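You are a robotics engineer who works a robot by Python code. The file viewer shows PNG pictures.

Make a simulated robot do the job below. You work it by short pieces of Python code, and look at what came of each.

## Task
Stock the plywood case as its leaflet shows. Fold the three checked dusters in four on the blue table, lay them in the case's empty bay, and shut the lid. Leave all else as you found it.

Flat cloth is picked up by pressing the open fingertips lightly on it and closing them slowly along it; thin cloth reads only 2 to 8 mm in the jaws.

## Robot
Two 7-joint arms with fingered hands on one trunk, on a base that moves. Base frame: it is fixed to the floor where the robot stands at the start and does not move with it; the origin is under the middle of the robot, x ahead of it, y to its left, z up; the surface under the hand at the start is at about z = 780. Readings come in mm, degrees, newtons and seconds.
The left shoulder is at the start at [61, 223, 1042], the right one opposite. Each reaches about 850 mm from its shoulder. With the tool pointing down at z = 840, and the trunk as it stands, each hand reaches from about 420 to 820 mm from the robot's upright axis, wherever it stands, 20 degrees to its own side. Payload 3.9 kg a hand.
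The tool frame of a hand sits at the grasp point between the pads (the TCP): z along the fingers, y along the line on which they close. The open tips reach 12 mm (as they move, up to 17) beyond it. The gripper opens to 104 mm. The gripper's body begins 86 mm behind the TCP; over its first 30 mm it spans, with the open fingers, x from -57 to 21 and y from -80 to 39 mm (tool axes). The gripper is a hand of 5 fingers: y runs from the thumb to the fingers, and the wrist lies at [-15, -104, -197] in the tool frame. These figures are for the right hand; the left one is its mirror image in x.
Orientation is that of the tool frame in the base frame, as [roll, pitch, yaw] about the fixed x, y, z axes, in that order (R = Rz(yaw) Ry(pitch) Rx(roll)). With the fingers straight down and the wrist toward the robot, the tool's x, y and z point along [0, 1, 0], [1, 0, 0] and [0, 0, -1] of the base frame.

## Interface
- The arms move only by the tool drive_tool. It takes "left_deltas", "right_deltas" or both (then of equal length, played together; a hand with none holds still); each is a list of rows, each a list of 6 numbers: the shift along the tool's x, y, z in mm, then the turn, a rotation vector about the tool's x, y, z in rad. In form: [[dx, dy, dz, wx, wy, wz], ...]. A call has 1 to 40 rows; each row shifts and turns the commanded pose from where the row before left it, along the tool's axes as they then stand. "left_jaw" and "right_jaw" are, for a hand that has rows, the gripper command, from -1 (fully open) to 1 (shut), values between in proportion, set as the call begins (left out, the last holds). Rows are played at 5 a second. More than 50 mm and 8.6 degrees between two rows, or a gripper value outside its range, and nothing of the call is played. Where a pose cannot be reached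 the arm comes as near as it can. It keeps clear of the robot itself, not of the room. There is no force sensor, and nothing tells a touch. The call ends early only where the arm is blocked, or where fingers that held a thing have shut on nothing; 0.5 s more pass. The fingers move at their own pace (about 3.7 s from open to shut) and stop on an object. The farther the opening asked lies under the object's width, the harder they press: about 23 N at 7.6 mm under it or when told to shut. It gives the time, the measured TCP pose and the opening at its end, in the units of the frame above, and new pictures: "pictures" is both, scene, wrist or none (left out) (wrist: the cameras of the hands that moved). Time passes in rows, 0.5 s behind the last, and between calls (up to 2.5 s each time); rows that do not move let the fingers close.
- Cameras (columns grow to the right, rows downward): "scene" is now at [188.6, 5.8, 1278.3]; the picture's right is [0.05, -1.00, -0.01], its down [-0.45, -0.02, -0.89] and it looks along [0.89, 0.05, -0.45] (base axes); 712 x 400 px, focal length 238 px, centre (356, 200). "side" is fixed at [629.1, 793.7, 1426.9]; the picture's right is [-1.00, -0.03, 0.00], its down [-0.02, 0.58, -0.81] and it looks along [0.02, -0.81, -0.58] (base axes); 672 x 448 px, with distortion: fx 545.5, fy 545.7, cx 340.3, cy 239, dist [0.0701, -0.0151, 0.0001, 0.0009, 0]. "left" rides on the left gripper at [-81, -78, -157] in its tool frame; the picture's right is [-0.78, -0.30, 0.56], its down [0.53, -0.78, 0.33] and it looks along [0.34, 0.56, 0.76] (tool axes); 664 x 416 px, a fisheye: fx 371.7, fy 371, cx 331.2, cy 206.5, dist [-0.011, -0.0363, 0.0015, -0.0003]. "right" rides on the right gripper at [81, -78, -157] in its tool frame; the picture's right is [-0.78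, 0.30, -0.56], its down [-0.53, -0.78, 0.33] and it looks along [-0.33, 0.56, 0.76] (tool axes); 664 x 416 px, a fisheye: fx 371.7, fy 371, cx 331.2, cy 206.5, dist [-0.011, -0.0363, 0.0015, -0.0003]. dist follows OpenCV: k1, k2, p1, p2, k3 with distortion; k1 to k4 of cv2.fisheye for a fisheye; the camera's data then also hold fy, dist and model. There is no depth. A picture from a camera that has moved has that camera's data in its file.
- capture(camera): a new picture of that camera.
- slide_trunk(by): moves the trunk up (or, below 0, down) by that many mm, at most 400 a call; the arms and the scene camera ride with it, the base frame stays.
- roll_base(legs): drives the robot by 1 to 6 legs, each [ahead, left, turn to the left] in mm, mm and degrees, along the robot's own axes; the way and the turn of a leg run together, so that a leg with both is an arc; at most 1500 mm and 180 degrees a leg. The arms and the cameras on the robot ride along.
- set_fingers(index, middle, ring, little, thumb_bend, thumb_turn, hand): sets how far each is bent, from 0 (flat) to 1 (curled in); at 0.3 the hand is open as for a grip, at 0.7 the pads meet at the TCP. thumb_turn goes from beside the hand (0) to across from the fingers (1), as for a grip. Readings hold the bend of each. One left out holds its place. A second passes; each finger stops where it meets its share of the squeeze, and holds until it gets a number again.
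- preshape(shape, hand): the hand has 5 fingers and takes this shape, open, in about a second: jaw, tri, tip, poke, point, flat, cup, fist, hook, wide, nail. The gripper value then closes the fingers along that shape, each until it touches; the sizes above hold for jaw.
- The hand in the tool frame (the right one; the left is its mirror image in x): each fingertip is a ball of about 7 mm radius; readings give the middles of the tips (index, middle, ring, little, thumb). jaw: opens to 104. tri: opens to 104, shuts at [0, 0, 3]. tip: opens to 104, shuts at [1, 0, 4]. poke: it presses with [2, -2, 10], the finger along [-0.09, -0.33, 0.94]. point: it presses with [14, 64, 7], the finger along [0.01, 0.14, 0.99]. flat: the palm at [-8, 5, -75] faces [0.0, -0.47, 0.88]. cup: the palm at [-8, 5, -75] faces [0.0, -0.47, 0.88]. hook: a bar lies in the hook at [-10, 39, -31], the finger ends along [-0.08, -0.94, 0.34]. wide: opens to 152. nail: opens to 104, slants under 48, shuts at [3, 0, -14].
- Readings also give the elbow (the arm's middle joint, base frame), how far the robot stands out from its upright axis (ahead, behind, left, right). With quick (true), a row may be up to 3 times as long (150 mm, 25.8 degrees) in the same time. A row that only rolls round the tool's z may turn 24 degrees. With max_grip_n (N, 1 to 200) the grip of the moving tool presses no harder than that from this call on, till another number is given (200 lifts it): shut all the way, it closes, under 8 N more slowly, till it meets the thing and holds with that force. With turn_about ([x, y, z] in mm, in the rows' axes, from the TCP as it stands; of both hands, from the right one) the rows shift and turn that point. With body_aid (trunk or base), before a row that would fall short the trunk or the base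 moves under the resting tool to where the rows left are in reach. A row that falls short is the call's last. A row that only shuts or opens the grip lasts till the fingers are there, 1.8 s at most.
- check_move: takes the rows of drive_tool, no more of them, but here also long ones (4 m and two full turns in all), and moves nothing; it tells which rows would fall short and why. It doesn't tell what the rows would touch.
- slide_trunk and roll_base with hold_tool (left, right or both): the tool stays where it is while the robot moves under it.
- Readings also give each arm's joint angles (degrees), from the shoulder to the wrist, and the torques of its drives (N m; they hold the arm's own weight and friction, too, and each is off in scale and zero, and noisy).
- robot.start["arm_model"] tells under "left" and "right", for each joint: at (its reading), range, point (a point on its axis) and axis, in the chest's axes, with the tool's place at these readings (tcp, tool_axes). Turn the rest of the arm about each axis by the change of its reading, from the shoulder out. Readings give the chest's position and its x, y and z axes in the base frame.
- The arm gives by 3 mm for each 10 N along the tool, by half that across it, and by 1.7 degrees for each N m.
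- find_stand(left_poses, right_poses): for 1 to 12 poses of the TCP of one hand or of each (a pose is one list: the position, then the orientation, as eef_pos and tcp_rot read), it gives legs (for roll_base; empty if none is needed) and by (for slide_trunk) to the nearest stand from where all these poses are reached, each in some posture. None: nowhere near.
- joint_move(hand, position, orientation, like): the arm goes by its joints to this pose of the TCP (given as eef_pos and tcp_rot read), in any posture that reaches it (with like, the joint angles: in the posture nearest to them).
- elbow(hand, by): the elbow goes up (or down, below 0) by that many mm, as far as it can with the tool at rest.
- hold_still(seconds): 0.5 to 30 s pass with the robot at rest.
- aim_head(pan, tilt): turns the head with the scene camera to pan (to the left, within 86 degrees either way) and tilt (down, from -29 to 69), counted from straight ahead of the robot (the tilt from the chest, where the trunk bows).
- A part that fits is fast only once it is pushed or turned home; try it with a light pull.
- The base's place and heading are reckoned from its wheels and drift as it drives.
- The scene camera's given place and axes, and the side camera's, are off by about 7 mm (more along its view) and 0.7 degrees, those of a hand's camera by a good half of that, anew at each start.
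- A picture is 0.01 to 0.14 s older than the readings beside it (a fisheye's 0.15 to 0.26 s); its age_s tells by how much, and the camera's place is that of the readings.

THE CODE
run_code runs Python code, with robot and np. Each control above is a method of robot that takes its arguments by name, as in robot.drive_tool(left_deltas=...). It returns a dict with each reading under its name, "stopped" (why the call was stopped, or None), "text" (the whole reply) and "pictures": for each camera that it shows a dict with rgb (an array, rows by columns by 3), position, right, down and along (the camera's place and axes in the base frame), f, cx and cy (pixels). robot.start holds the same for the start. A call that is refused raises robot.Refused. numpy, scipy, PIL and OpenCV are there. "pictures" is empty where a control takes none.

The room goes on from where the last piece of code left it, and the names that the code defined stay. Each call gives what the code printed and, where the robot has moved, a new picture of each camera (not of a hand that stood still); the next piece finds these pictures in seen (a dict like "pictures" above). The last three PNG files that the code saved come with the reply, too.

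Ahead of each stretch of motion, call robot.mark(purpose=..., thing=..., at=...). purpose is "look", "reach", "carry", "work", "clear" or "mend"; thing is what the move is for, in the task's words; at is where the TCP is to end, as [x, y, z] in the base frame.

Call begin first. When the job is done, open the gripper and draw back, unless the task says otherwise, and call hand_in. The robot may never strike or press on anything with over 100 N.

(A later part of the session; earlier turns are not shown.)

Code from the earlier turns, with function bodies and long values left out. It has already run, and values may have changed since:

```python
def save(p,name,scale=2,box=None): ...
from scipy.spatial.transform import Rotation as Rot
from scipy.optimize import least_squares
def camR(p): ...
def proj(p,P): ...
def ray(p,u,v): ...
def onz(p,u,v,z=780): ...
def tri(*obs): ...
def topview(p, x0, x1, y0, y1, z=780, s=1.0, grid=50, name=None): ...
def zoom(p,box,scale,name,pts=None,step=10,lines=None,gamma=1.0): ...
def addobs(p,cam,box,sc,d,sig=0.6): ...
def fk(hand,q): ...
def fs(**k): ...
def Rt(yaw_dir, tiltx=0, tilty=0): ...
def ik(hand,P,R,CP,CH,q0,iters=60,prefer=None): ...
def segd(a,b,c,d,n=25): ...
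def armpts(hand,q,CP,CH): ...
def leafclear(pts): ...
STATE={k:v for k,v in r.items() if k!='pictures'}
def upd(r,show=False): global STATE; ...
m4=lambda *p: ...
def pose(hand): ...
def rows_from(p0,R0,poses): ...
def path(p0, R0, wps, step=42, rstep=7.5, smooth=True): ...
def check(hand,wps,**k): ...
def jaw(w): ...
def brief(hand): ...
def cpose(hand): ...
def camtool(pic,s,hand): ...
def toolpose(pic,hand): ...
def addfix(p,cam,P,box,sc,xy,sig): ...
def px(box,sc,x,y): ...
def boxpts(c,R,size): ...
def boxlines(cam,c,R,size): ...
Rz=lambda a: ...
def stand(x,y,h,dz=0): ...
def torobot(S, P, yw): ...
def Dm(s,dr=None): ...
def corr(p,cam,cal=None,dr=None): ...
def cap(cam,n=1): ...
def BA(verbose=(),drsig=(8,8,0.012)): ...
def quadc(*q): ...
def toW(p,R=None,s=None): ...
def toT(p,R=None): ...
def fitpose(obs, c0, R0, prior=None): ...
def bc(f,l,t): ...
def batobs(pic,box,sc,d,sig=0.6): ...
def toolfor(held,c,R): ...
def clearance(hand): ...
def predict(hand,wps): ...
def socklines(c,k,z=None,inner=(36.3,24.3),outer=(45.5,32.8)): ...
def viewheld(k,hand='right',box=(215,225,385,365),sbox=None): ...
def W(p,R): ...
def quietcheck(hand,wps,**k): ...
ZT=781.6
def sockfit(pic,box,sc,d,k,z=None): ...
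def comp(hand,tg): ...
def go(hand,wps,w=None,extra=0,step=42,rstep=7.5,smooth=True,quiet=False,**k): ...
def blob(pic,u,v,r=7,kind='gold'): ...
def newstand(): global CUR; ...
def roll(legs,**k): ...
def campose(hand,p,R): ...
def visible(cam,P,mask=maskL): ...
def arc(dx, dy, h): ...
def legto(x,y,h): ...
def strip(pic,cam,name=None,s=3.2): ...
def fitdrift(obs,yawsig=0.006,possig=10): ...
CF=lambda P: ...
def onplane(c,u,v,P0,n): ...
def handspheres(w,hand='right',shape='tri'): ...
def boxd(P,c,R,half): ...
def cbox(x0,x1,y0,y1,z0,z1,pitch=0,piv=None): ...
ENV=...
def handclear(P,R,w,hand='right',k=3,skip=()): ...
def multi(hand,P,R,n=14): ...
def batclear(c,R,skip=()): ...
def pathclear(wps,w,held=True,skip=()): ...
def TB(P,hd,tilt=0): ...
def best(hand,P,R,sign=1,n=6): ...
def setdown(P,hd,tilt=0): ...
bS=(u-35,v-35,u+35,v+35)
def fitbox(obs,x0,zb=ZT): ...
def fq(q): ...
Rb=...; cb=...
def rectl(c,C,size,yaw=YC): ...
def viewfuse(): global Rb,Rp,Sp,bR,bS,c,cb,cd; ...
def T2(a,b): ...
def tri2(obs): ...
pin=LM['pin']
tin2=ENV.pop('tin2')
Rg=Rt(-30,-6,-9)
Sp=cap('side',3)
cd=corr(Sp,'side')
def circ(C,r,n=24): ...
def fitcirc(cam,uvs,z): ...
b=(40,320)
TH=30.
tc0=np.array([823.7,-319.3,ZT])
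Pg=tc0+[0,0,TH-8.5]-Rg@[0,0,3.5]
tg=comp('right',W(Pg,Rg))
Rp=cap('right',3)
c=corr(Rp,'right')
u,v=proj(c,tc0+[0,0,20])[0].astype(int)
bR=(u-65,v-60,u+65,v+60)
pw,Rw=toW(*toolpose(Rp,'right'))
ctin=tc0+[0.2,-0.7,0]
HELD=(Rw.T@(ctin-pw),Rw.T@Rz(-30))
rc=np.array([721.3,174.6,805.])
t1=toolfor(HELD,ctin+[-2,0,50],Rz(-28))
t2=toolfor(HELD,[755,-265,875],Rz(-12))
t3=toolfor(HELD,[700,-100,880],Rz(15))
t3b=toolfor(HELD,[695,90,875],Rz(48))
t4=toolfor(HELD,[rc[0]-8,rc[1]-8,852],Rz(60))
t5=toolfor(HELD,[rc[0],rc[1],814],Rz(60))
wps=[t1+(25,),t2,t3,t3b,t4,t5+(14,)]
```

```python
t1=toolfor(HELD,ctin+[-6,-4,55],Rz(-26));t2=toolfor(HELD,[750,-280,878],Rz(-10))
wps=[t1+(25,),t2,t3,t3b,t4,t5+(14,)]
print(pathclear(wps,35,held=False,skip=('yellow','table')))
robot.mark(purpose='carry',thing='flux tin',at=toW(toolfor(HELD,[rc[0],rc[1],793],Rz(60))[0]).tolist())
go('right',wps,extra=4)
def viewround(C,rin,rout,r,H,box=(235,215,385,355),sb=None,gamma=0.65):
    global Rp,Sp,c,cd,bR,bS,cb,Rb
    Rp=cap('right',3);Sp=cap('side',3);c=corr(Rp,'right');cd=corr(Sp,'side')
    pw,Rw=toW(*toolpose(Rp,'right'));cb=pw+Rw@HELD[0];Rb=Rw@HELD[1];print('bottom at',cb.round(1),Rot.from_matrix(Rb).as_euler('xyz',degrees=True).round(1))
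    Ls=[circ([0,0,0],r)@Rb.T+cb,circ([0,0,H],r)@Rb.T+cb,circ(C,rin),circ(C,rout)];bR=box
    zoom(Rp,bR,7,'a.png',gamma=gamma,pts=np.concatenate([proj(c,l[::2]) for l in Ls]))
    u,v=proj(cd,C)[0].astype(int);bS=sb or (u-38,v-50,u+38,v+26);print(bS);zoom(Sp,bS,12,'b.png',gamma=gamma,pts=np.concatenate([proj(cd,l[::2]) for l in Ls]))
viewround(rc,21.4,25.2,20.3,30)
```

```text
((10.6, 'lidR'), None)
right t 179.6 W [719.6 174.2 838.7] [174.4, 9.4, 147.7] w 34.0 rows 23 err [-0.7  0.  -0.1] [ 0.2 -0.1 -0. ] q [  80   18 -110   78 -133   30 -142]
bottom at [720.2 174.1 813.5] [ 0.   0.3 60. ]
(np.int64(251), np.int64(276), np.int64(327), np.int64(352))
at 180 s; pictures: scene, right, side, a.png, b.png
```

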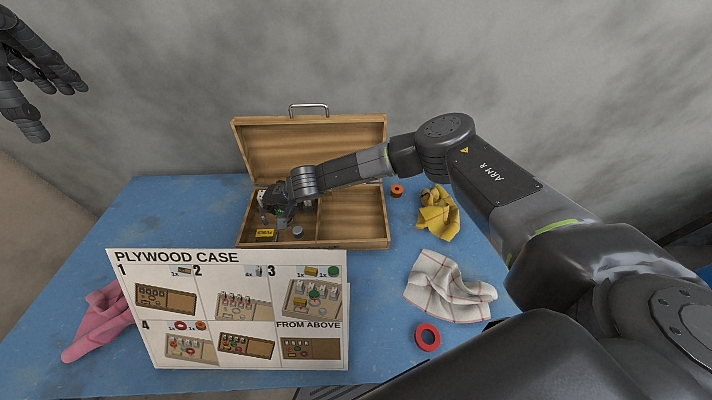

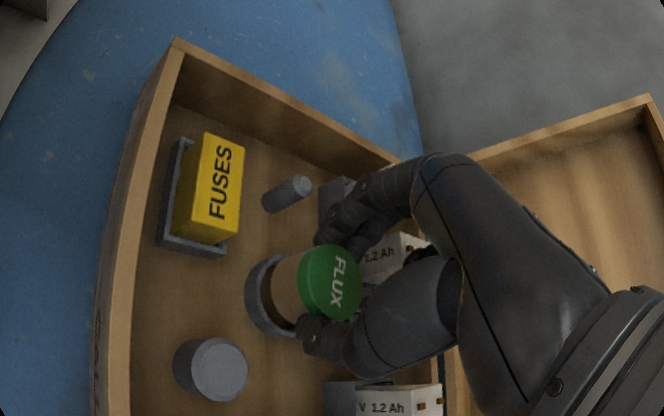

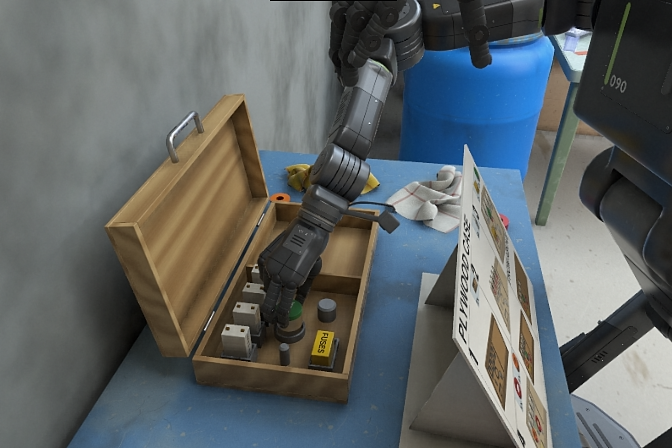

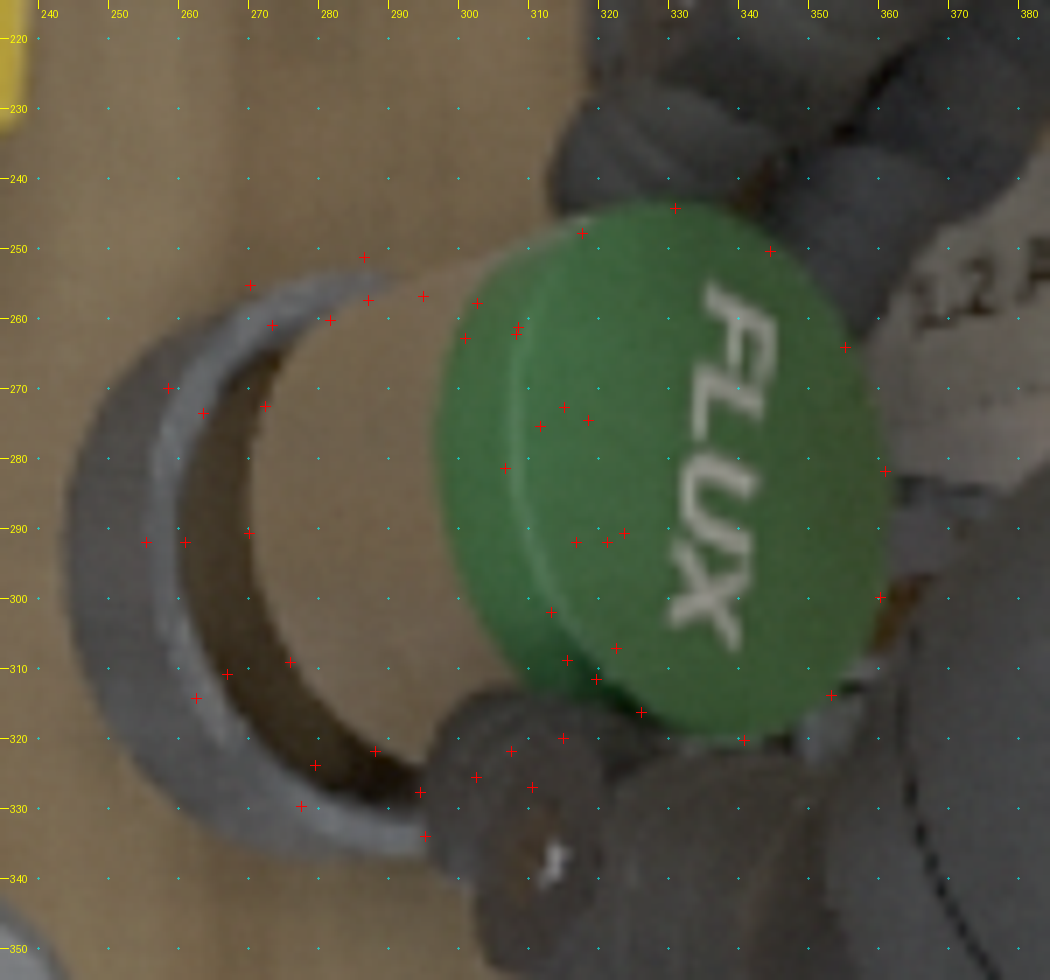

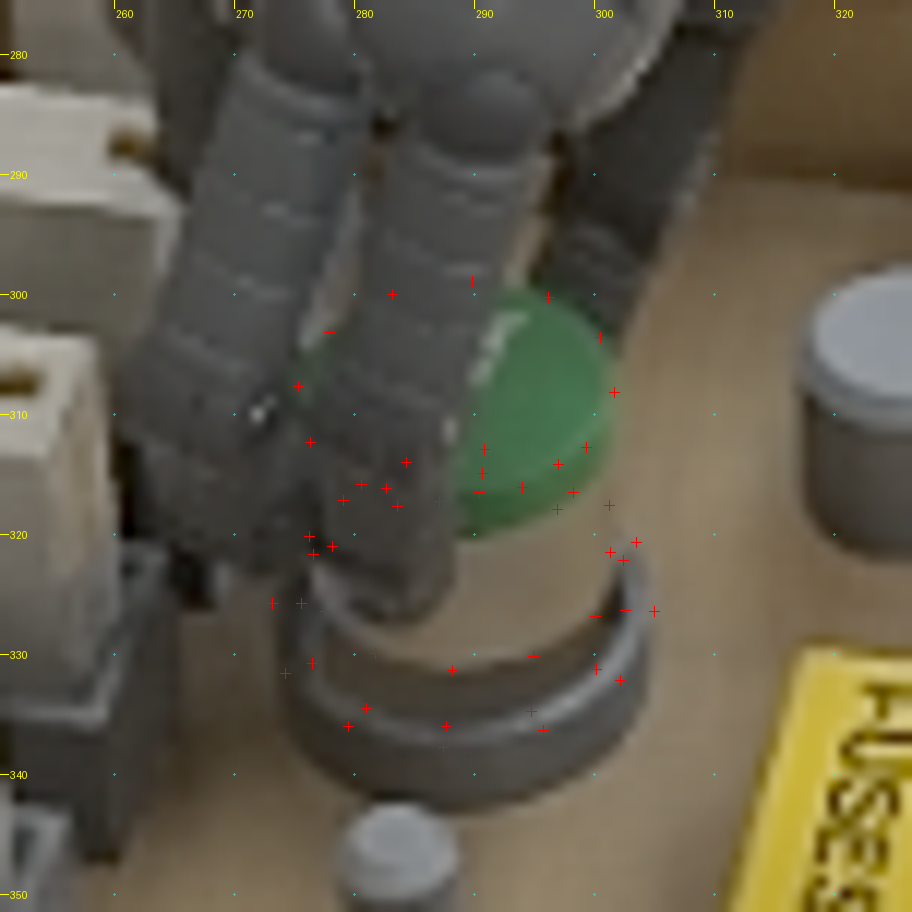

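```python
def fitcirc_r(cam,uvs,z,r):
    P=np.array([onz(cam,u,v,z) for u,v in uvs])[:,:2]
    s=least_squares(lambda x:np.linalg.norm(P-x,axis=1)-r,rc[:2]);return s.x.round(2),np.abs(s.fun).max().round(2)
ri=[px(bR,7,*a) for a in[(283,335),(222,390),(186,470),(178,560),(197,660),(245,745),(310,795),(390,812)]]
ro=[px(bR,7,*a) for a in[(360,268),(270,295),(200,360),(160,445),(150,540),(168,655),(215,755),(300,832),(400,856)]]
tb=[px(bR,7,*a) for a in[(330,305),(283,360),(256,440),(249,520),(262,605),(300,685),(360,742),(420,768)]]
for z in(805,806):print('hand',z,fitcirc(c,ri,z),fitcirc(c,ro,z))
print('tin',fitcirc(c,tb,cb[2]),fitcirc_r(c,tb,cb[2],20.2))
ts=[px(bS,12,*a) for a in[(315,590),(345,635),(400,663),(460,670),(530,655),(585,620),(612,575)]]
print('side',fitcirc(cd,ts,cb[2]),fitcirc_r(cd,ts,cb[2],20.2))
```

```text
hand 805 (array([719.94, 172.51,  21.24]), np.float64(0.41)) (array([721.81, 172.84,  25.63]), np.float64(0.51))
hand 806 (array([719.12, 172.38,  21.12]), np.float64(0.41)) (array([720.98, 172.7 ,  25.48]), np.float64(0.51))
tin (array([720.81, 174.64,  20.97]), np.float64(0.44)) (array([719.86, 174.53]), np.float64(0.68))
side (array([720.81, 174.67,  19.69]), np.float64(0.04)) (array([720.88, 174.02]), np.float64(0.37))
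at 180 s; pictures: none, as the robot has not moved
```

```python
pc,Rc=cpose('right')
go('right',[(pc+[0.6,-1.7,-4],Rc,4.5),(pc+[0.6,-1.7,-13.5],Rc,4.5)],extra=3,smooth=False)
viewround(rc,21.4,25.2,20.3,30)
```

```text
right t 181.0 W [720.3 172.8 825.6] [174.4, 9.4, 147.7] w 34.0 rows 7 err [-0.7  0.2  0.3] [ 0.2 -0.1 -0. ] q [  78   17 -110   76 -134   28 -141]
bottom at [720.9 172.7 800.4] [ 0.   0.3 60. ]
(np.int64(251), np.int64(276), np.int64(327), np.int64(352))
at 181 s; pictures: scene, right, side, a.png, b.png
```

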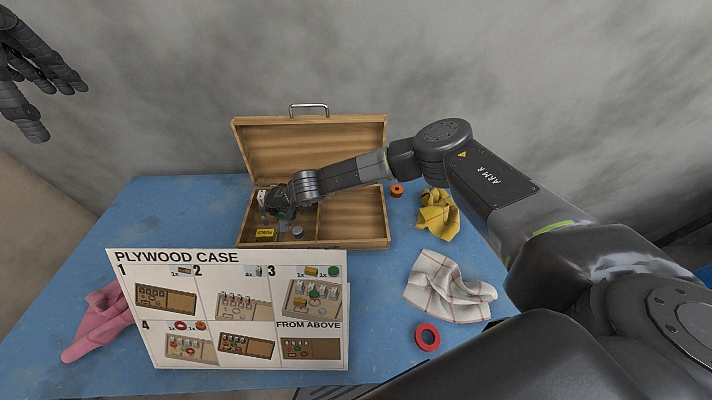

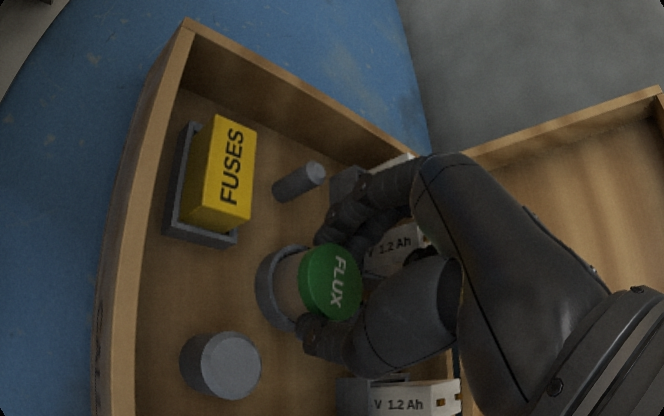

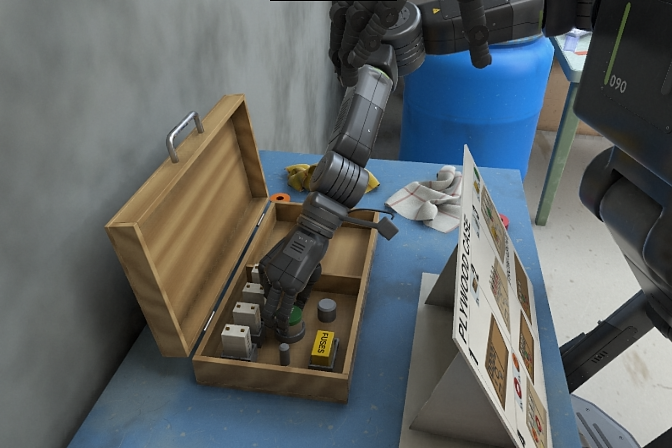

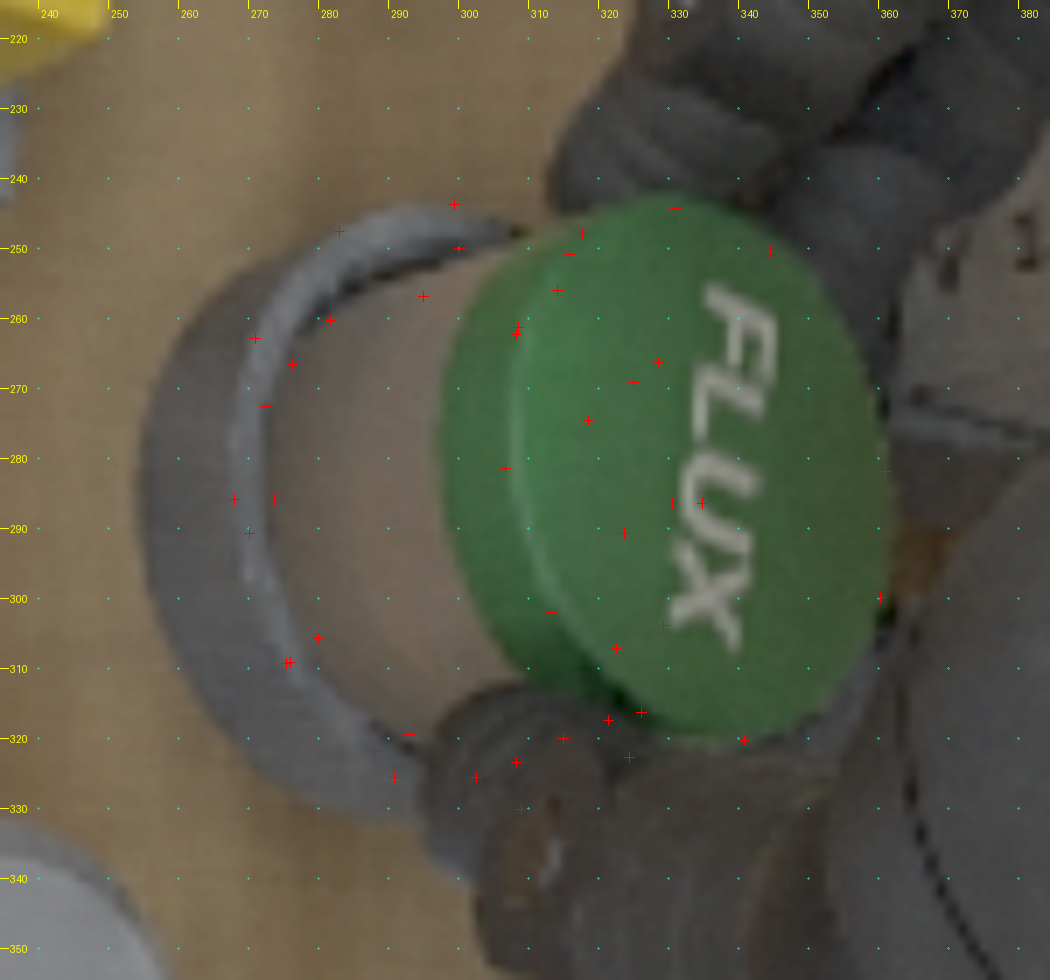

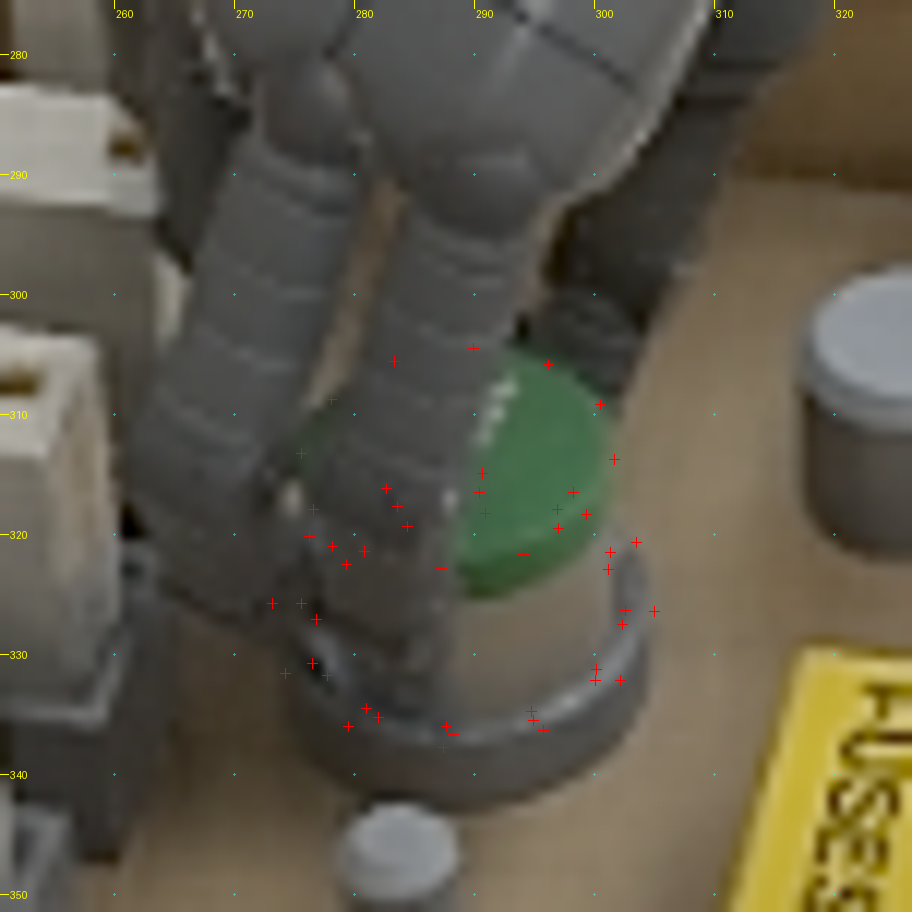

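```python
pc,Rc=cpose('right')
go('right',[(pc+[0,0.3,-6],Rc,4)],extra=0)
robot.mark(purpose='clear',thing='flux tin',at=(toW(pc)+[-5,-5,55]).tolist())
go('right',[cpose('right')],w=45,extra=2)
Sc=cap('scene',3);cs=corr(Sc,'scene');Sp=cap('side',3);cd=corr(Sp,'side')
zoom(Sc,(400,312,456,362),16,'a.png',gamma=0.9);zoom(Sp,(485,200,530,240),16,'b.png',gamma=0.9)
Rp=cap('right',3);zoom(Rp,(160,200,400,416),4,'c.png',gamma=0.7)
```

```text
right t 181.8 W [720.  173.  819.5] [174.4, 9.4, 147.7] w 34.0 rows 2 err [-1.   0.2  0.2] [ 0.2 -0.1 -0. ] q [  77   17 -110   75 -135   28 -141]
right t 183.8 W [719.9 172.9 819.7] [174.4, 9.4, 147.7] w 43.6 rows 3 err [-1.1  0.1  0.4] [ 0.2 -0.1 -0. ] q [  77   17 -110   75 -135   28 -141]
at 184 s; pictures: scene, right, side, a.png, b.png, c.png
```

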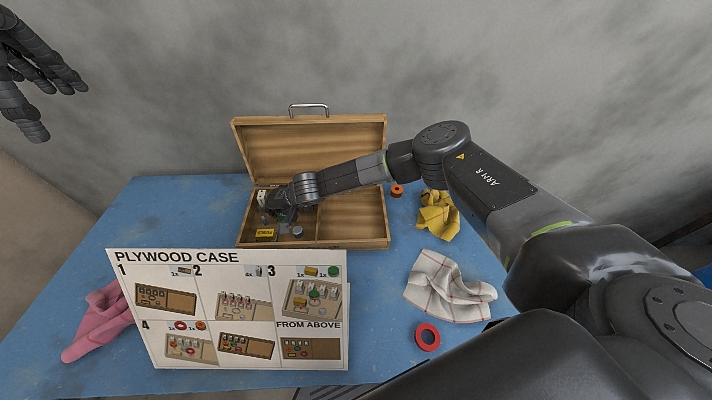

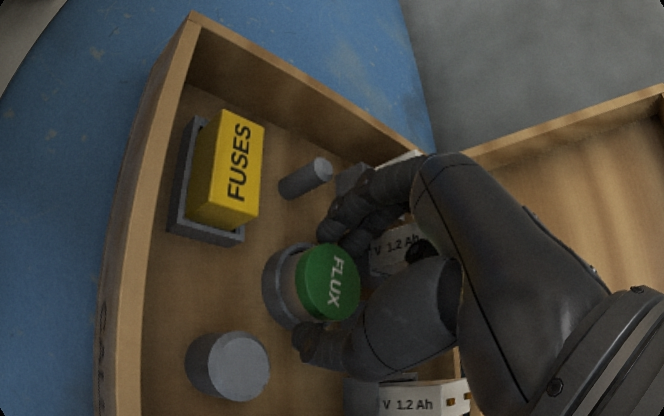

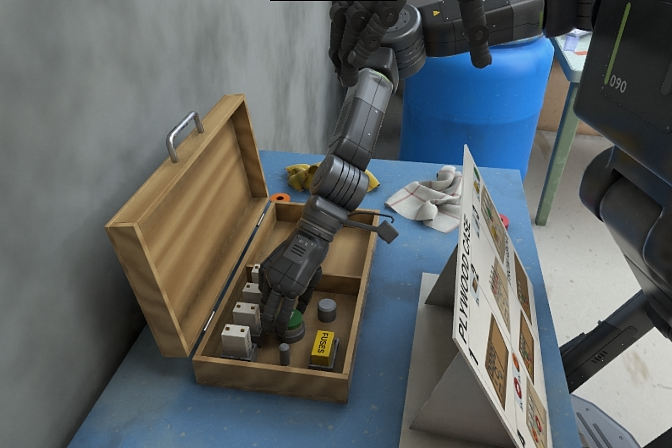

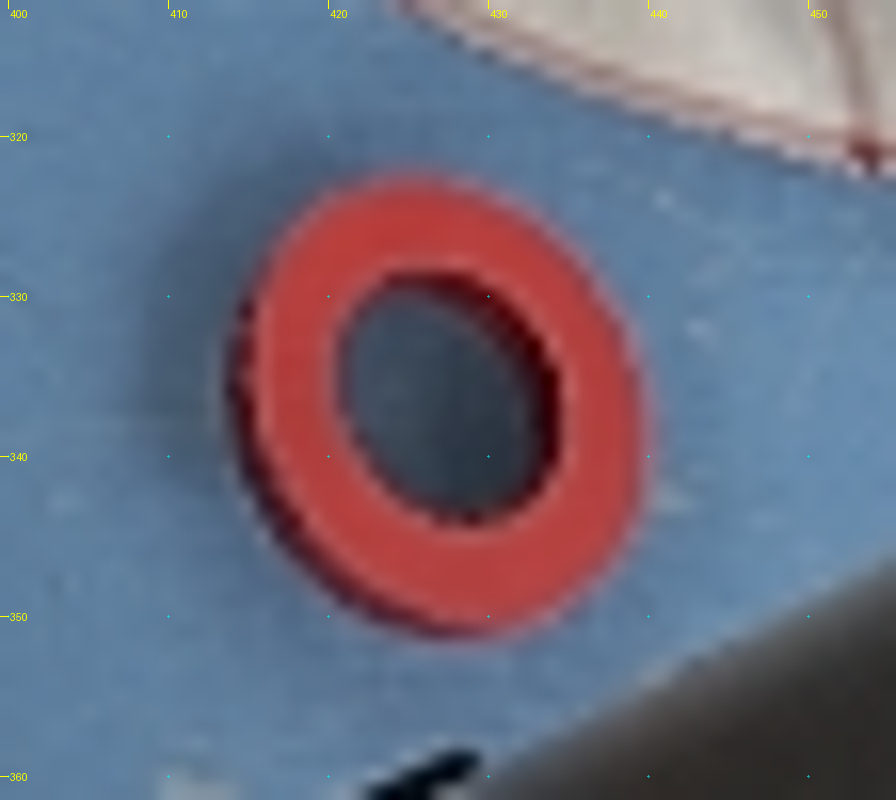

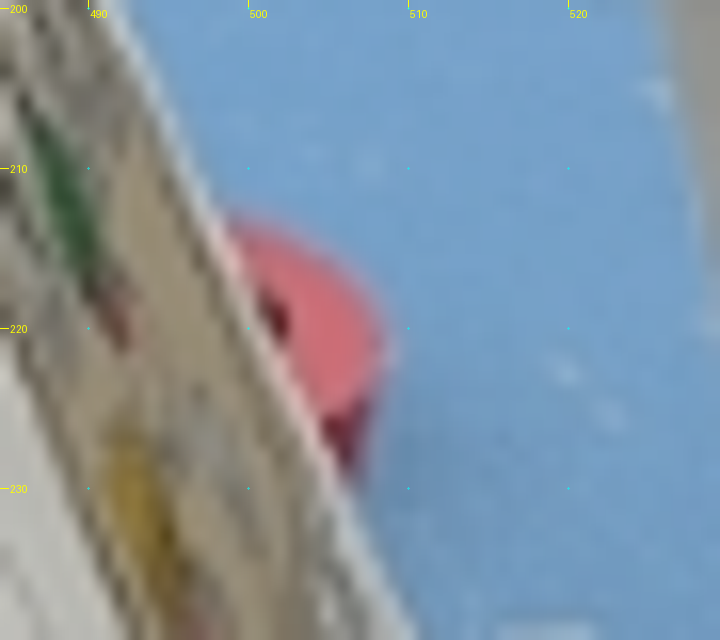

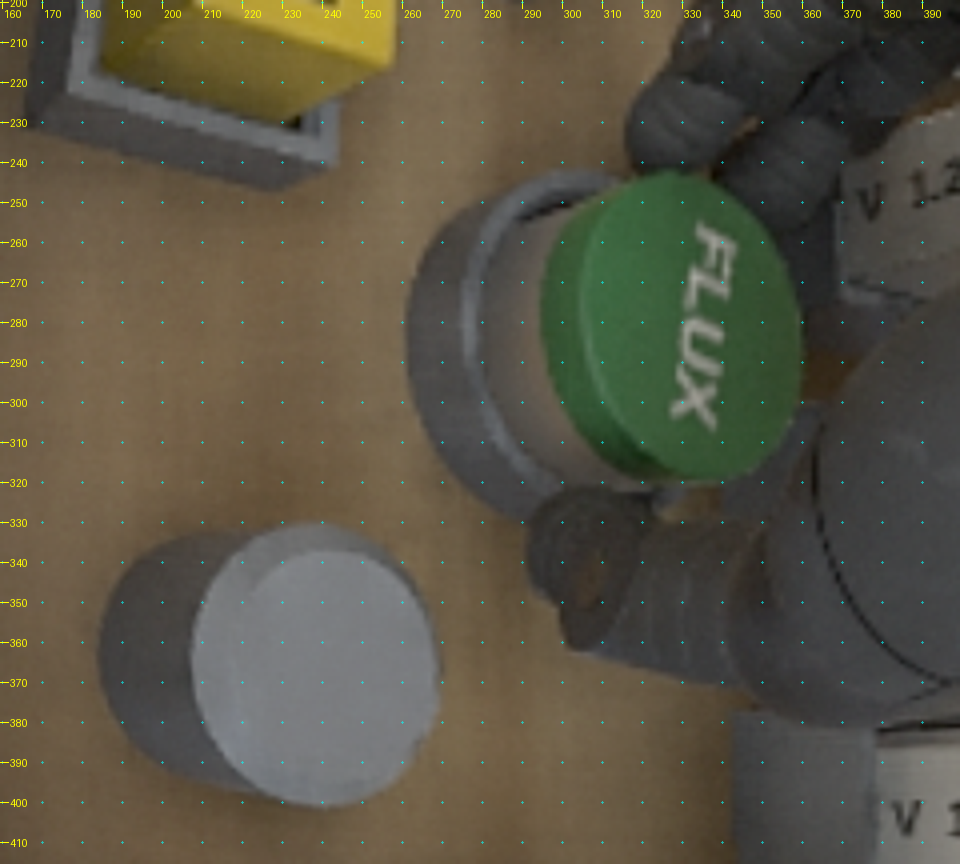

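```python
b=(400,312)
to=[px(b,16,*a) for a in[(410,172),(530,210),(620,310),(655,440),(610,570),(480,630),(350,575),(272,465),(255,350),(305,225)]]
ti=[px(b,16,*a) for a in[(420,266),(520,305),(566,410),(535,500),(470,528),(380,485),(335,385),(360,300)]]
for z in(794,798): print(z,fitcirc(cs,to,z),fitcirc(cs,ti,z))
print(fitcirc(cs,[px(b,16,*a) for a in[(240,300),(225,380),(245,480),(295,565),(370,622),(450,640)]],ZT))
print([onz(cd,*px((485,200),16,*a),797).round(0) for a in[(230,215),(320,250),(385,335),(360,400)]])
ENV['tin2']=tin2
tp=np.array([335,-155,790.])
for yaw in(-135,-90,-60,-30,0,30,60,90,135,180):
    print(yaw,multi('right',tp,Rt(yaw),8)[:2],multi('right',tp,Rt(yaw,15),6)[:1])
print(STATE['chest position'],STATE['chest axes'])
```

```text
794 (array([ 332.85, -153.31,   28.77]), np.float64(0.55)) (array([ 332.96, -153.04,   16.59]), np.float64(0.3))
798 (array([ 332.34, -152.16,   28.59]), np.float64(0.55)) (array([ 332.45, -151.89,   16.48]), np.float64(0.3))
(array([ 332.57, -150.87,   28.12]), np.float64(0.22))
[array([ 318., -178.,  797.]), array([ 308., -170.,  797.]), array([ 304., -150.,  797.]), array([ 310., -135.,  797.])]
-135 [(14, [69, 41, -125, 130, 78, -82, -118]), (2, [28, 48, -78, 130, -116, 113, 51])] [(4, [54, 54, -113, 140, 54, -87, -118])]
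-90 [(9, [61, 32, -127, 135, -122, 106, 42]), (3, [-37, -5, -21, 135, -53, -112, 103])] []
-60 [(5, [64, 22, -142, 139, -136, 110, 32]), (5, [-36, 21, -37, 139, -44, -110, 103])] []
-30 [] []
0 [] []
30 [] []
60 [(4, [18, 85, -98, 140, -32, -31, 70]), (4, [13, 85, -93, 140, -31, -31, 69])] []
90 [(8, [54, 86, -123, 136, 32, -15, -7]), (8, [26, 86, -94, 136, 38, -16, -14])] [(2, [73, 73, -141, 142, -162, 39, -161])]
135 [(14, [57, 76, -112, 130, 87, -42, -82]), (14, [51, 76, -106, 130, -94, 43, 98])] [(5, [36, 73, -93, 139, 54, -55, -54])]
180 [(16, [73, 57, -126, 128, 88, -61, -102]), (16, [57, 61, -107, 128, -95, 70, 77])] [(6, [52, 63, -107, 138, -120, 70, 92])]
[153.7, 25.2, 1222.7] [[0.9843, 0.1759, -0.0139], [-0.176, 0.9844, -0.0008], [0.0135, 0.0033, 0.9999]]
at 184 s; pictures: none, as the robot has not moved
```

```python
SH=27.
for drop in(0,7,14):
  res=[]
  for yaw in range(-20,71,5):
    for tx in(0,-5,-10):
      for ty in(5,0,-5,-10):
        R=Rt(yaw,tx,ty);P=np.array([pin[0],pin[1],793+SH+drop-7.5])-R@[0,0,3.5]
        h=handclear(P,R,45,k=3,skip=('floor','pin'));res.append((h[0][1],yaw,tx,ty,h,P,R))
  res.sort(key=lambda a:-a[0]);print(drop)
  for r_ in res[:5]: print(r_[:5],best('right',r_[5],r_[6]))
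  for r_ in [q for q in res if q[2]>=-5 and abs(q[3])<=5][:3]: print('  ',r_[:5],best('right',r_[5],r_[6]))
```

```text
0
(3.5, 35, -10, 0, [('fuse', 3.5), ('left', 3.6), ('b1', 4.1)]) (16, [86, -1, -131, 67, -146, 32, -81])
(3.4, 40, -10, 5, [('left', 3.4), ('b1', 3.4), ('b2', 3.6)]) (18, [81, 5, -121, 66, -146, 26, -95])
(1.9, 35, -10, -5, [('left', 1.9), ('fuse', 2.5), ('b1', 7.1)]) (16, [79, 1, -119, 67, -148, 41, -96])
(1.8, 30, -5, -5, [('left', 1.8), ('b1', 1.8), ('fuse', 2.9)]) (21, [80, -2, -118, 62, -137, 45, -102])
(1.8, 35, -5, 0, [('left', 1.8), ('b1', 1.8), ('fuse', 5.8)]) (24, [81, 1, -120, 63, -134, 35, -103])
   (1.8, 30, -5, -5, [('left', 1.8), ('b1', 1.8), ('fuse', 2.9)]) (21, [80, -2, -118, 62, -137, 45, -102])
   (1.8, 35, -5, 0, [('left', 1.8), ('b1', 1.8), ('fuse', 5.8)]) (24, [81, 1, -120, 63, -134, 35, -103])
   (0.5, 40, -5, 5, [('b2', 0.5), ('left', 1.3), ('b1', 1.9)]) (30, [70, 7, -99, 62, -134, 35, -127])
7
(4.4, 35, -10, 0, [('b1', 4.4), ('left', 4.6), ('fuse', 5.3)]) (17, [80, 4, -118, 68, -147, 37, -94])
(3.5, 40, -10, 5, [('b1', 3.5), ('left', 4.2), ('b2', 7.6)]) (19, [81, 6, -121, 67, -145, 26, -95])
(3.3, 35, -10, -5, [('left', 3.3), ('fuse', 4.8), ('b1', 7.5)]) (16, [80, 2, -119, 68, -148, 42, -97])
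(2.9, 40, -10, 0, [('left', 2.9), ('b1', 6.9), ('fuse', 7.8)]) (18, [81, 4, -121, 68, -146, 31, -97])
(2.7, 30, -10, 0, [('b1', 2.7), ('fuse', 3.1), ('left', 6.6)]) (16, [87, -2, -131, 68, -144, 37, -78])
   (1.9, 40, -5, 5, [('b1', 1.9), ('left', 2.4), ('b2', 5.1)]) (30, [71, 8, -98, 63, -134, 36, -128])
   (1.8, 30, -5, -5, [('b1', 1.8), ('left', 3.7), ('fuse', 4.2)]) (22, [81, -1, -118, 63, -137, 45, -102])
   (1.8, 35, -5, 0, [('b1', 1.8), ('left', 3.3), ('fuse', 6.9)]) (24, [82, 1, -120, 64, -134, 36, -104])
14
(6.1, 35, -10, -5, [('left', 6.1), ('fuse', 7.5), ('b1', 8.0)]) (17, [81, 2, -118, 69, -147, 42, -97])
(5.8, 40, -10, 0, [('left', 5.8), ('b1', 7.8), ('fuse', 10.0)]) (19, [82, 4, -120, 69, -145, 32, -98])
(5.7, 30, -10, -5, [('fuse', 5.7), ('b1', 6.0), ('left', 7.7)]) (17, [80, 1, -117, 68, -147, 47, -95])
(5.7, 45, -10, 5, [('left', 5.7), ('b1', 7.4), ('b2', 12.1)]) (26, [71, 11, -100, 67, -138, 30, -126])
(5.6, 35, -10, 0, [('b1', 5.6), ('left', 7.3), ('fuse', 7.9)]) (17, [81, 4, -118, 69, -147, 38, -95])
   (3.7, 35, -5, -5, [('left', 3.7), ('b1', 5.4), ('fuse', 9.5)]) (23, [83, 0, -119, 65, -135, 41, -105])
   (3.4, 40, -5, 0, [('left', 3.4), ('b1', 5.9), ('fuse', 12.0)]) (26, [71, 7, -98, 65, -138, 42, -126])
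   (3.2, 45, -5, 5, [('left', 3.2), ('b1', 6.5), ('b2', 11.0)]) (31, [72, 8, -100, 63, -126, 33, -136])
at 184 s; pictures: none, as the robot has not moved
```

```python
sp0=np.array([781.0,-204.5,ZT])
Rg=Rt(-8,-9,-1);Pg=sp0+[0,0,SH-10]-Rg@[0,0,3.5]
pw,Rw=toW(*cpose('right'))
w1=[W(pw+[-3,-2,35],Rw)+(20,),W(pw+[-12,-14,68],Rw)]
print(pathclear(w1,44,held=False,skip=('tin2',)))
go('right',w1)
wps=[W(np.array([695,60,905.]),Rt(42,-7,-6)),W(np.array([715,-130,900.]),Rt(8,-9,-3)),W(np.array([765,-205,880.]),Rg),W(Pg+[0,0,50],Rg)+(30,)]
print(pathclear(wps,58,held=False),quietcheck('right',wps),handclear(Pg,Rg,58,skip=('spool',)))
```

```text
((12.8, 'b2'), None)
right t 185.1 W [708.  159.  887.8] [174.4, 9.4, 147.7] w 43.6 rows 3 err [-1.1  0.2  0.5] [ 0.2 -0.1 -0. ] q [  85   23 -109   88 -131   34 -141]
((6.7, 'lidR'), None) every row is in reach [('table', 4.2), ('yellow', 17.4), ('lidR', 29.8)]
at 185 s; pictures: scene, right, side
```

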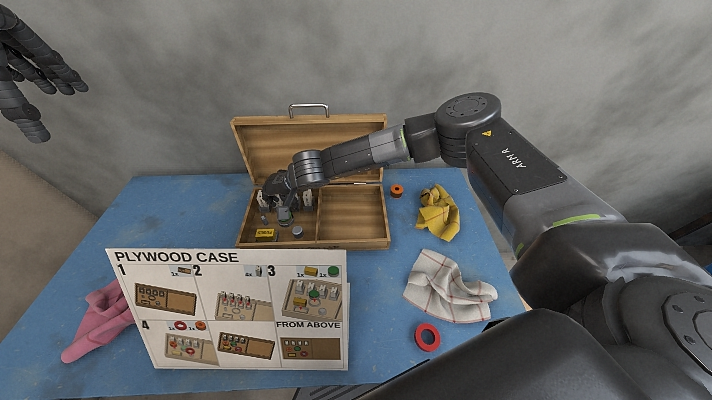

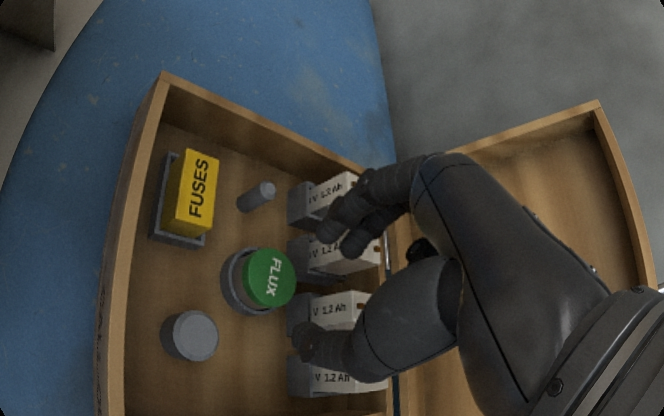

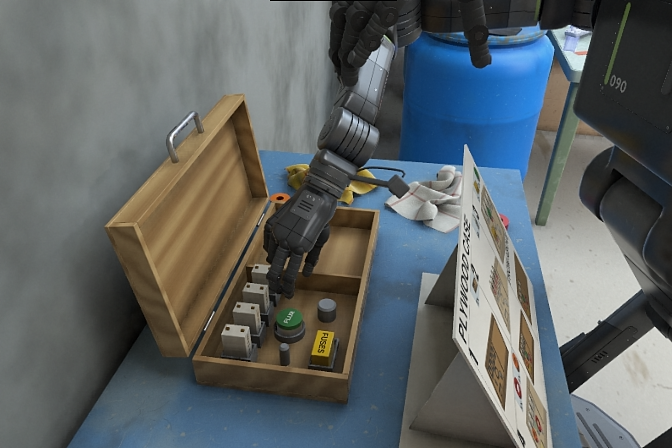

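```python
wps=[W(np.array([690,60,905.]),Rt(42,-7,-6)),W(np.array([700,-150,895.]),Rt(8,-9,-3)),W(np.array([750,-208,875.]),Rg),W(Pg+[0,0,48],Rg)+(30,)]
print(pathclear(wps,58,held=False))
robot.mark(purpose='reach',thing='orange spool',at=Pg.tolist())
go('right',wps,w=57,extra=3)
Rp=cap('right',3);c=corr(Rp,'right')
u,v=proj(c,sp0+[0,0,20])[0].astype(int);bR=(u-65,v-60,u+65,v+60);print(bR)
zoom(Rp,bR,8,'a.png',gamma=0.7,lines=[proj(c,circ(sp0+[0,0,SH],21.6)),proj(c,circ(sp0+[0,0,SH],8.5)),proj(c,circ(sp0,21.6))])
```

```text
((24.6, 'lidR'), None)
right t 188.5 W [ 779.6 -205.   850.9] [171.2, 0.9, 79.7] w 54.8 rows 14 err [-0.9 -0.6  0.8] [ 0.2  0.1 -0.1] q [  73   60 -101   96 -155   53  -91]
(np.int64(214), np.int64(244), np.int64(344), np.int64(364))
at 189 s; pictures: scene, right, side, a.png
```

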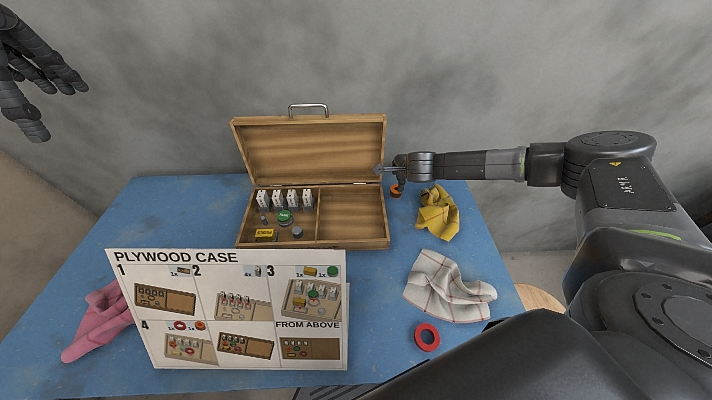

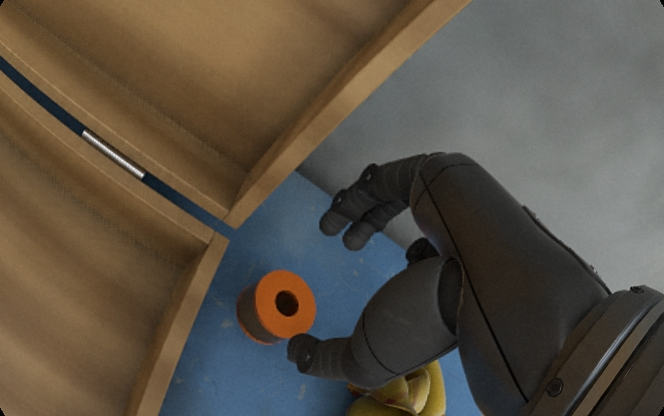

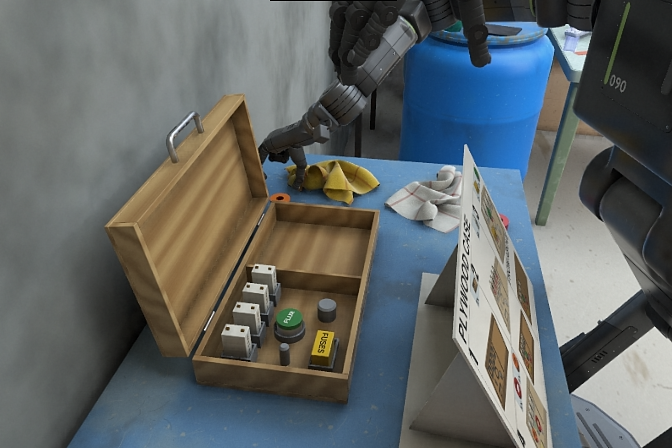

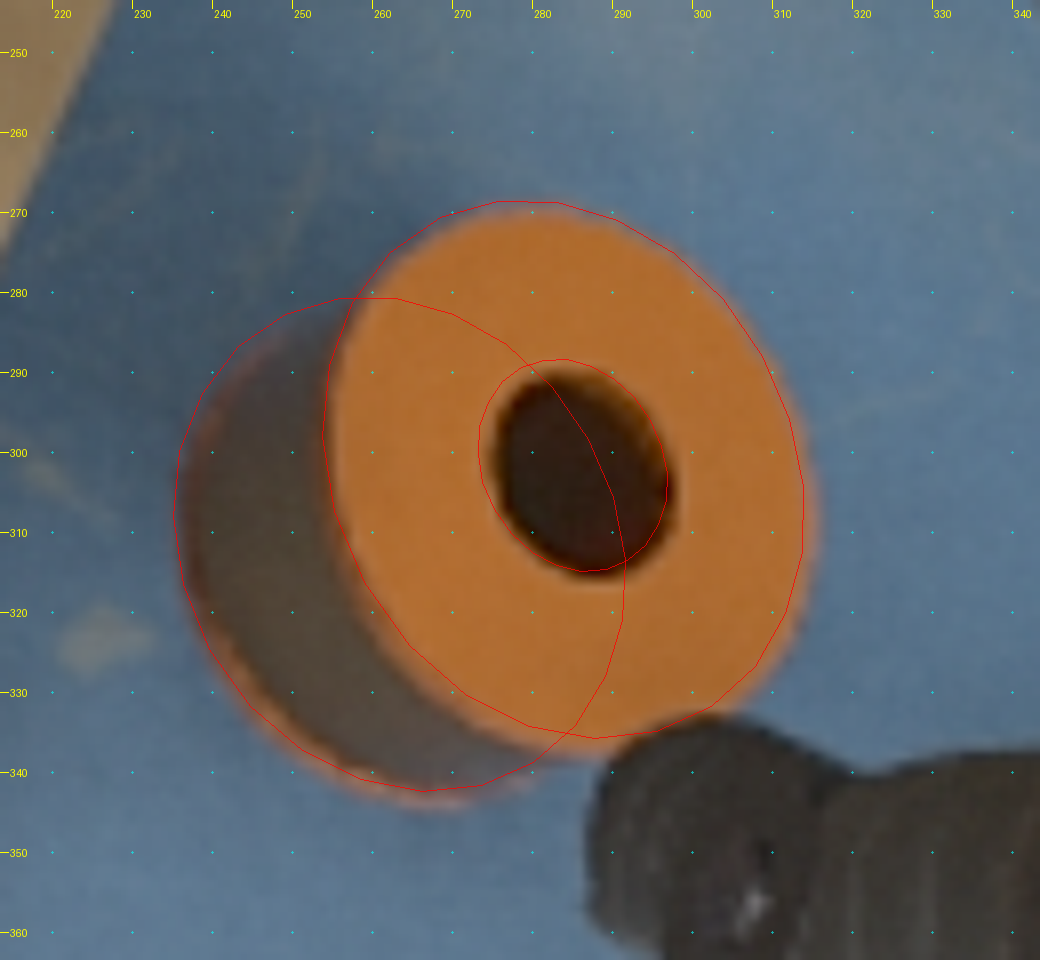

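```python
f=fitcirc(c,[px(bR,8,*a) for a in[(545,370),(630,390),(677,490),(650,560),(595,581),(520,535),(492,450),(510,395)]],ZT+SH);print(f)
sp0=np.array([f[0][0],f[0][1],ZT]);Pg=sp0+[0,0,SH-9.5]-Rg@[0,0,3.5]
tg=comp('right',W(Pg,Rg))
go('right',[(tg[0],tg[1],17)])
go('right',[tg],w=0,extra=3,max_grip_n=12)
Rp=cap('right',3);c=corr(Rp,'right')
u,v=proj(c,sp0+[0,0,20])[0].astype(int);bR=(u-65,v-60,u+65,v+60);print(bR)
zoom(Rp,bR,8,'a.png',gamma=0.7,lines=[proj(c,circ(sp0+[0,0,SH],21.6)),proj(c,circ(sp0+[0,0,SH],8.5)),proj(c,circ(sp0,21.6))])
```

```text
(array([ 780.75, -205.64,    8.46]), np.float64(0.2))
right t 189.6 W [ 780.9 -204.6  802.9] [170.9, 1.4, 79.6] w 54.8 rows 3 err [-0.2  0.2  1.2] [ 0.1 -0.3 -0.1] q [  67   56 -101   90 -161   50  -86]
right t 191.6 W [ 780.9 -204.7  802.3] [170.9, 1.4, 79.7] w 34.4 rows 4 err [-0.2  0.1  0.6] [ 0.1 -0.3 -0.2] q [  67   56 -101   90 -161   49  -86]
(np.int64(263), np.int64(225), np.int64(393), np.int64(345))
at 192 s; pictures: scene, right, side, a.png
```

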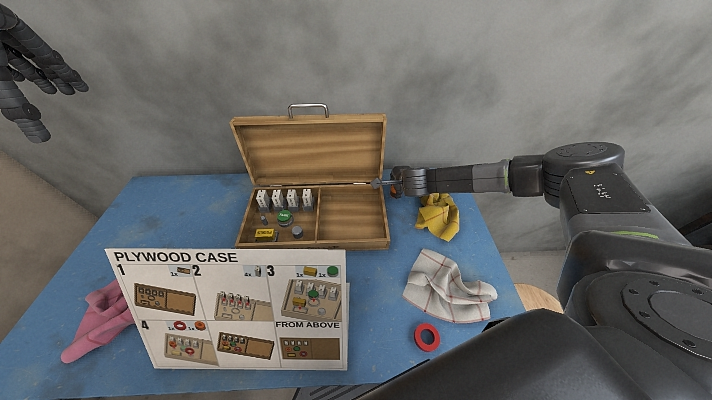

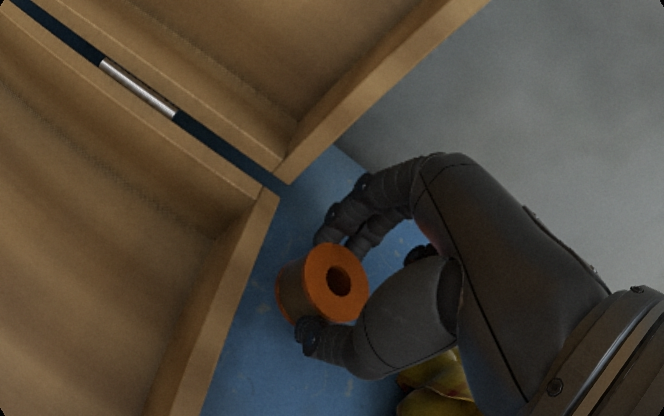

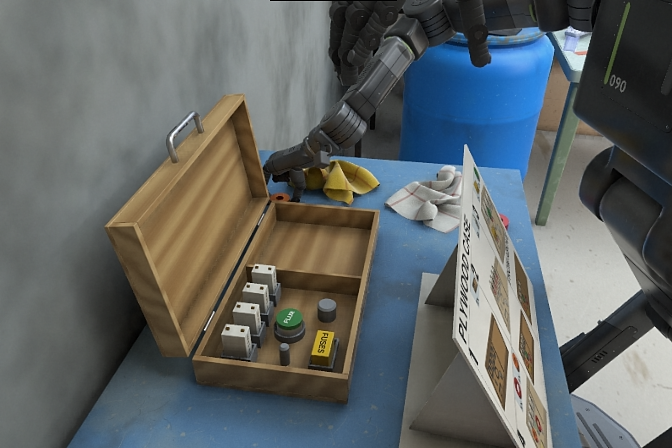

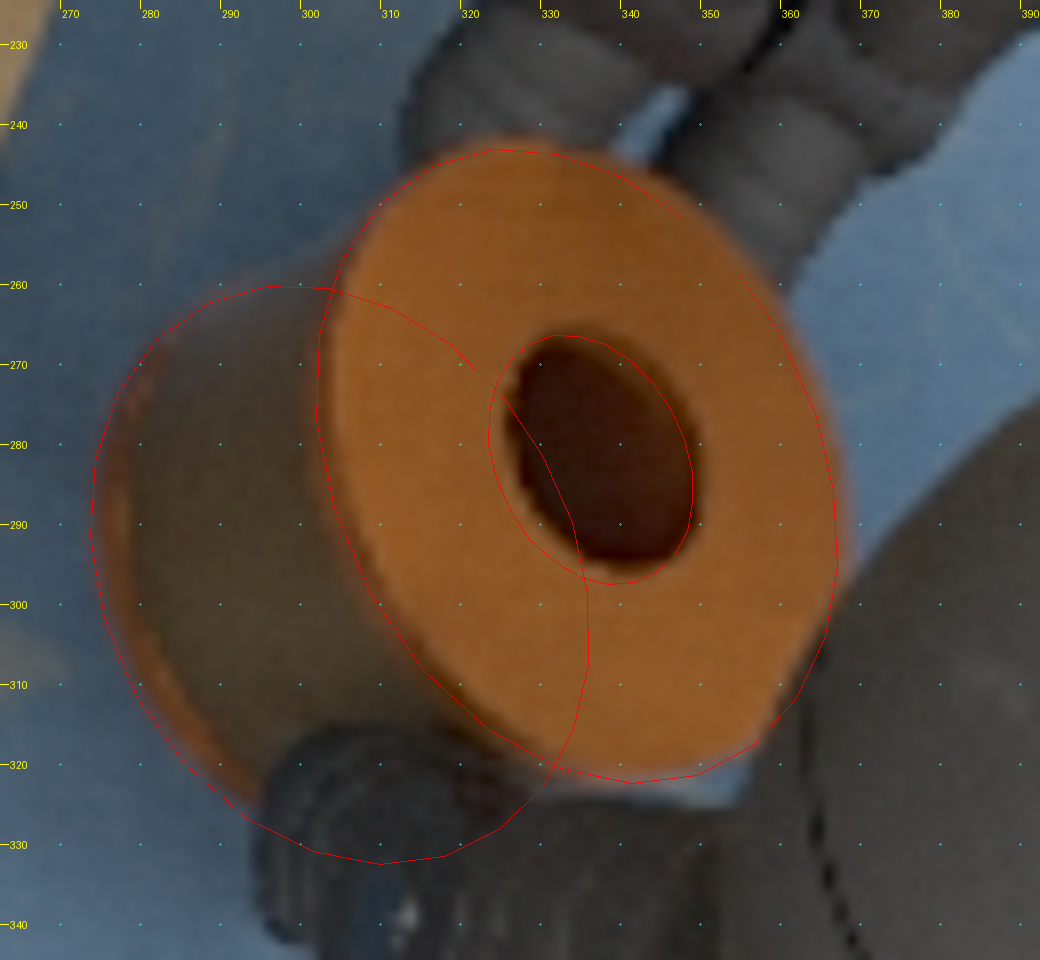

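```python
pw,Rw=toW(*toolpose(Rp,'right'));csp=sp0+[0.9,-0.7,0]
HELD=(Rw.T@(csp-pw),Rw.T@Rz(-8));ENV.pop('spool')
pc0=np.array([720.8,235.6,828.3])
t1=toolfor(HELD,csp+[-8,-2,55],Rz(-6));t2=toolfor(HELD,[715,-160,880],Rz(4));t3=toolfor(HELD,[690,60,885],Rz(25));t4=toolfor(HELD,[pc0[0]-14,pc0[1]-20,875],Rz(37));t5=toolfor(HELD,[pc0[0],pc0[1],846],Rz(37))
wps=[t1+(25,),t2,t3,t4,t5+(16,)]
pcx=pathclear(wps,35,held=False,skip=('yellow','table'));qc=quietcheck('right',wps);print(pcx,qc);predict('right',wps)
if pcx[0][0]>8 and 'every row' in qc:
    robot.mark(purpose='carry',thing='orange spool',at=toW(toolfor(HELD,[pc0[0],pc0[1],797],Rz(37))[0]).tolist())
    go('right',wps,extra=4)
    viewround(pc0*[1,1,0]+[0,0,793],7.1,7.1,21.6,SH,box=(215,225,375,365),sb=(250,295,320,370))
```

```text
((20.2, 'b1'), None) every row is in reach
[(True, 289), (True, 280), (True, 264), (True, 242), (True, 217), (True, 191), (True, 167), (True, 147), (True, 132), (True, 127), (True, 127), (True, 128), (True, 130), (True, 133), (True, 135), (True, 135)] [  76.    8. -101.   73. -145.   46. -114.] [ 548. -134. 1134.]
right t 196.4 W [718.3 237.  866.7] [170.8, 1.7, 124.6] w 34.4 rows 20 err [-0.9  0.7  0. ] [-0.1 -0.2 -0. ] q [  76    9 -101   74 -146   47 -113]
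bottom at [719.8 236.1 845.9] [-0.2 -0.  36.9]
(250, 295, 320, 370)
at 196 s; pictures: scene, right, side, a.png, b.png
```

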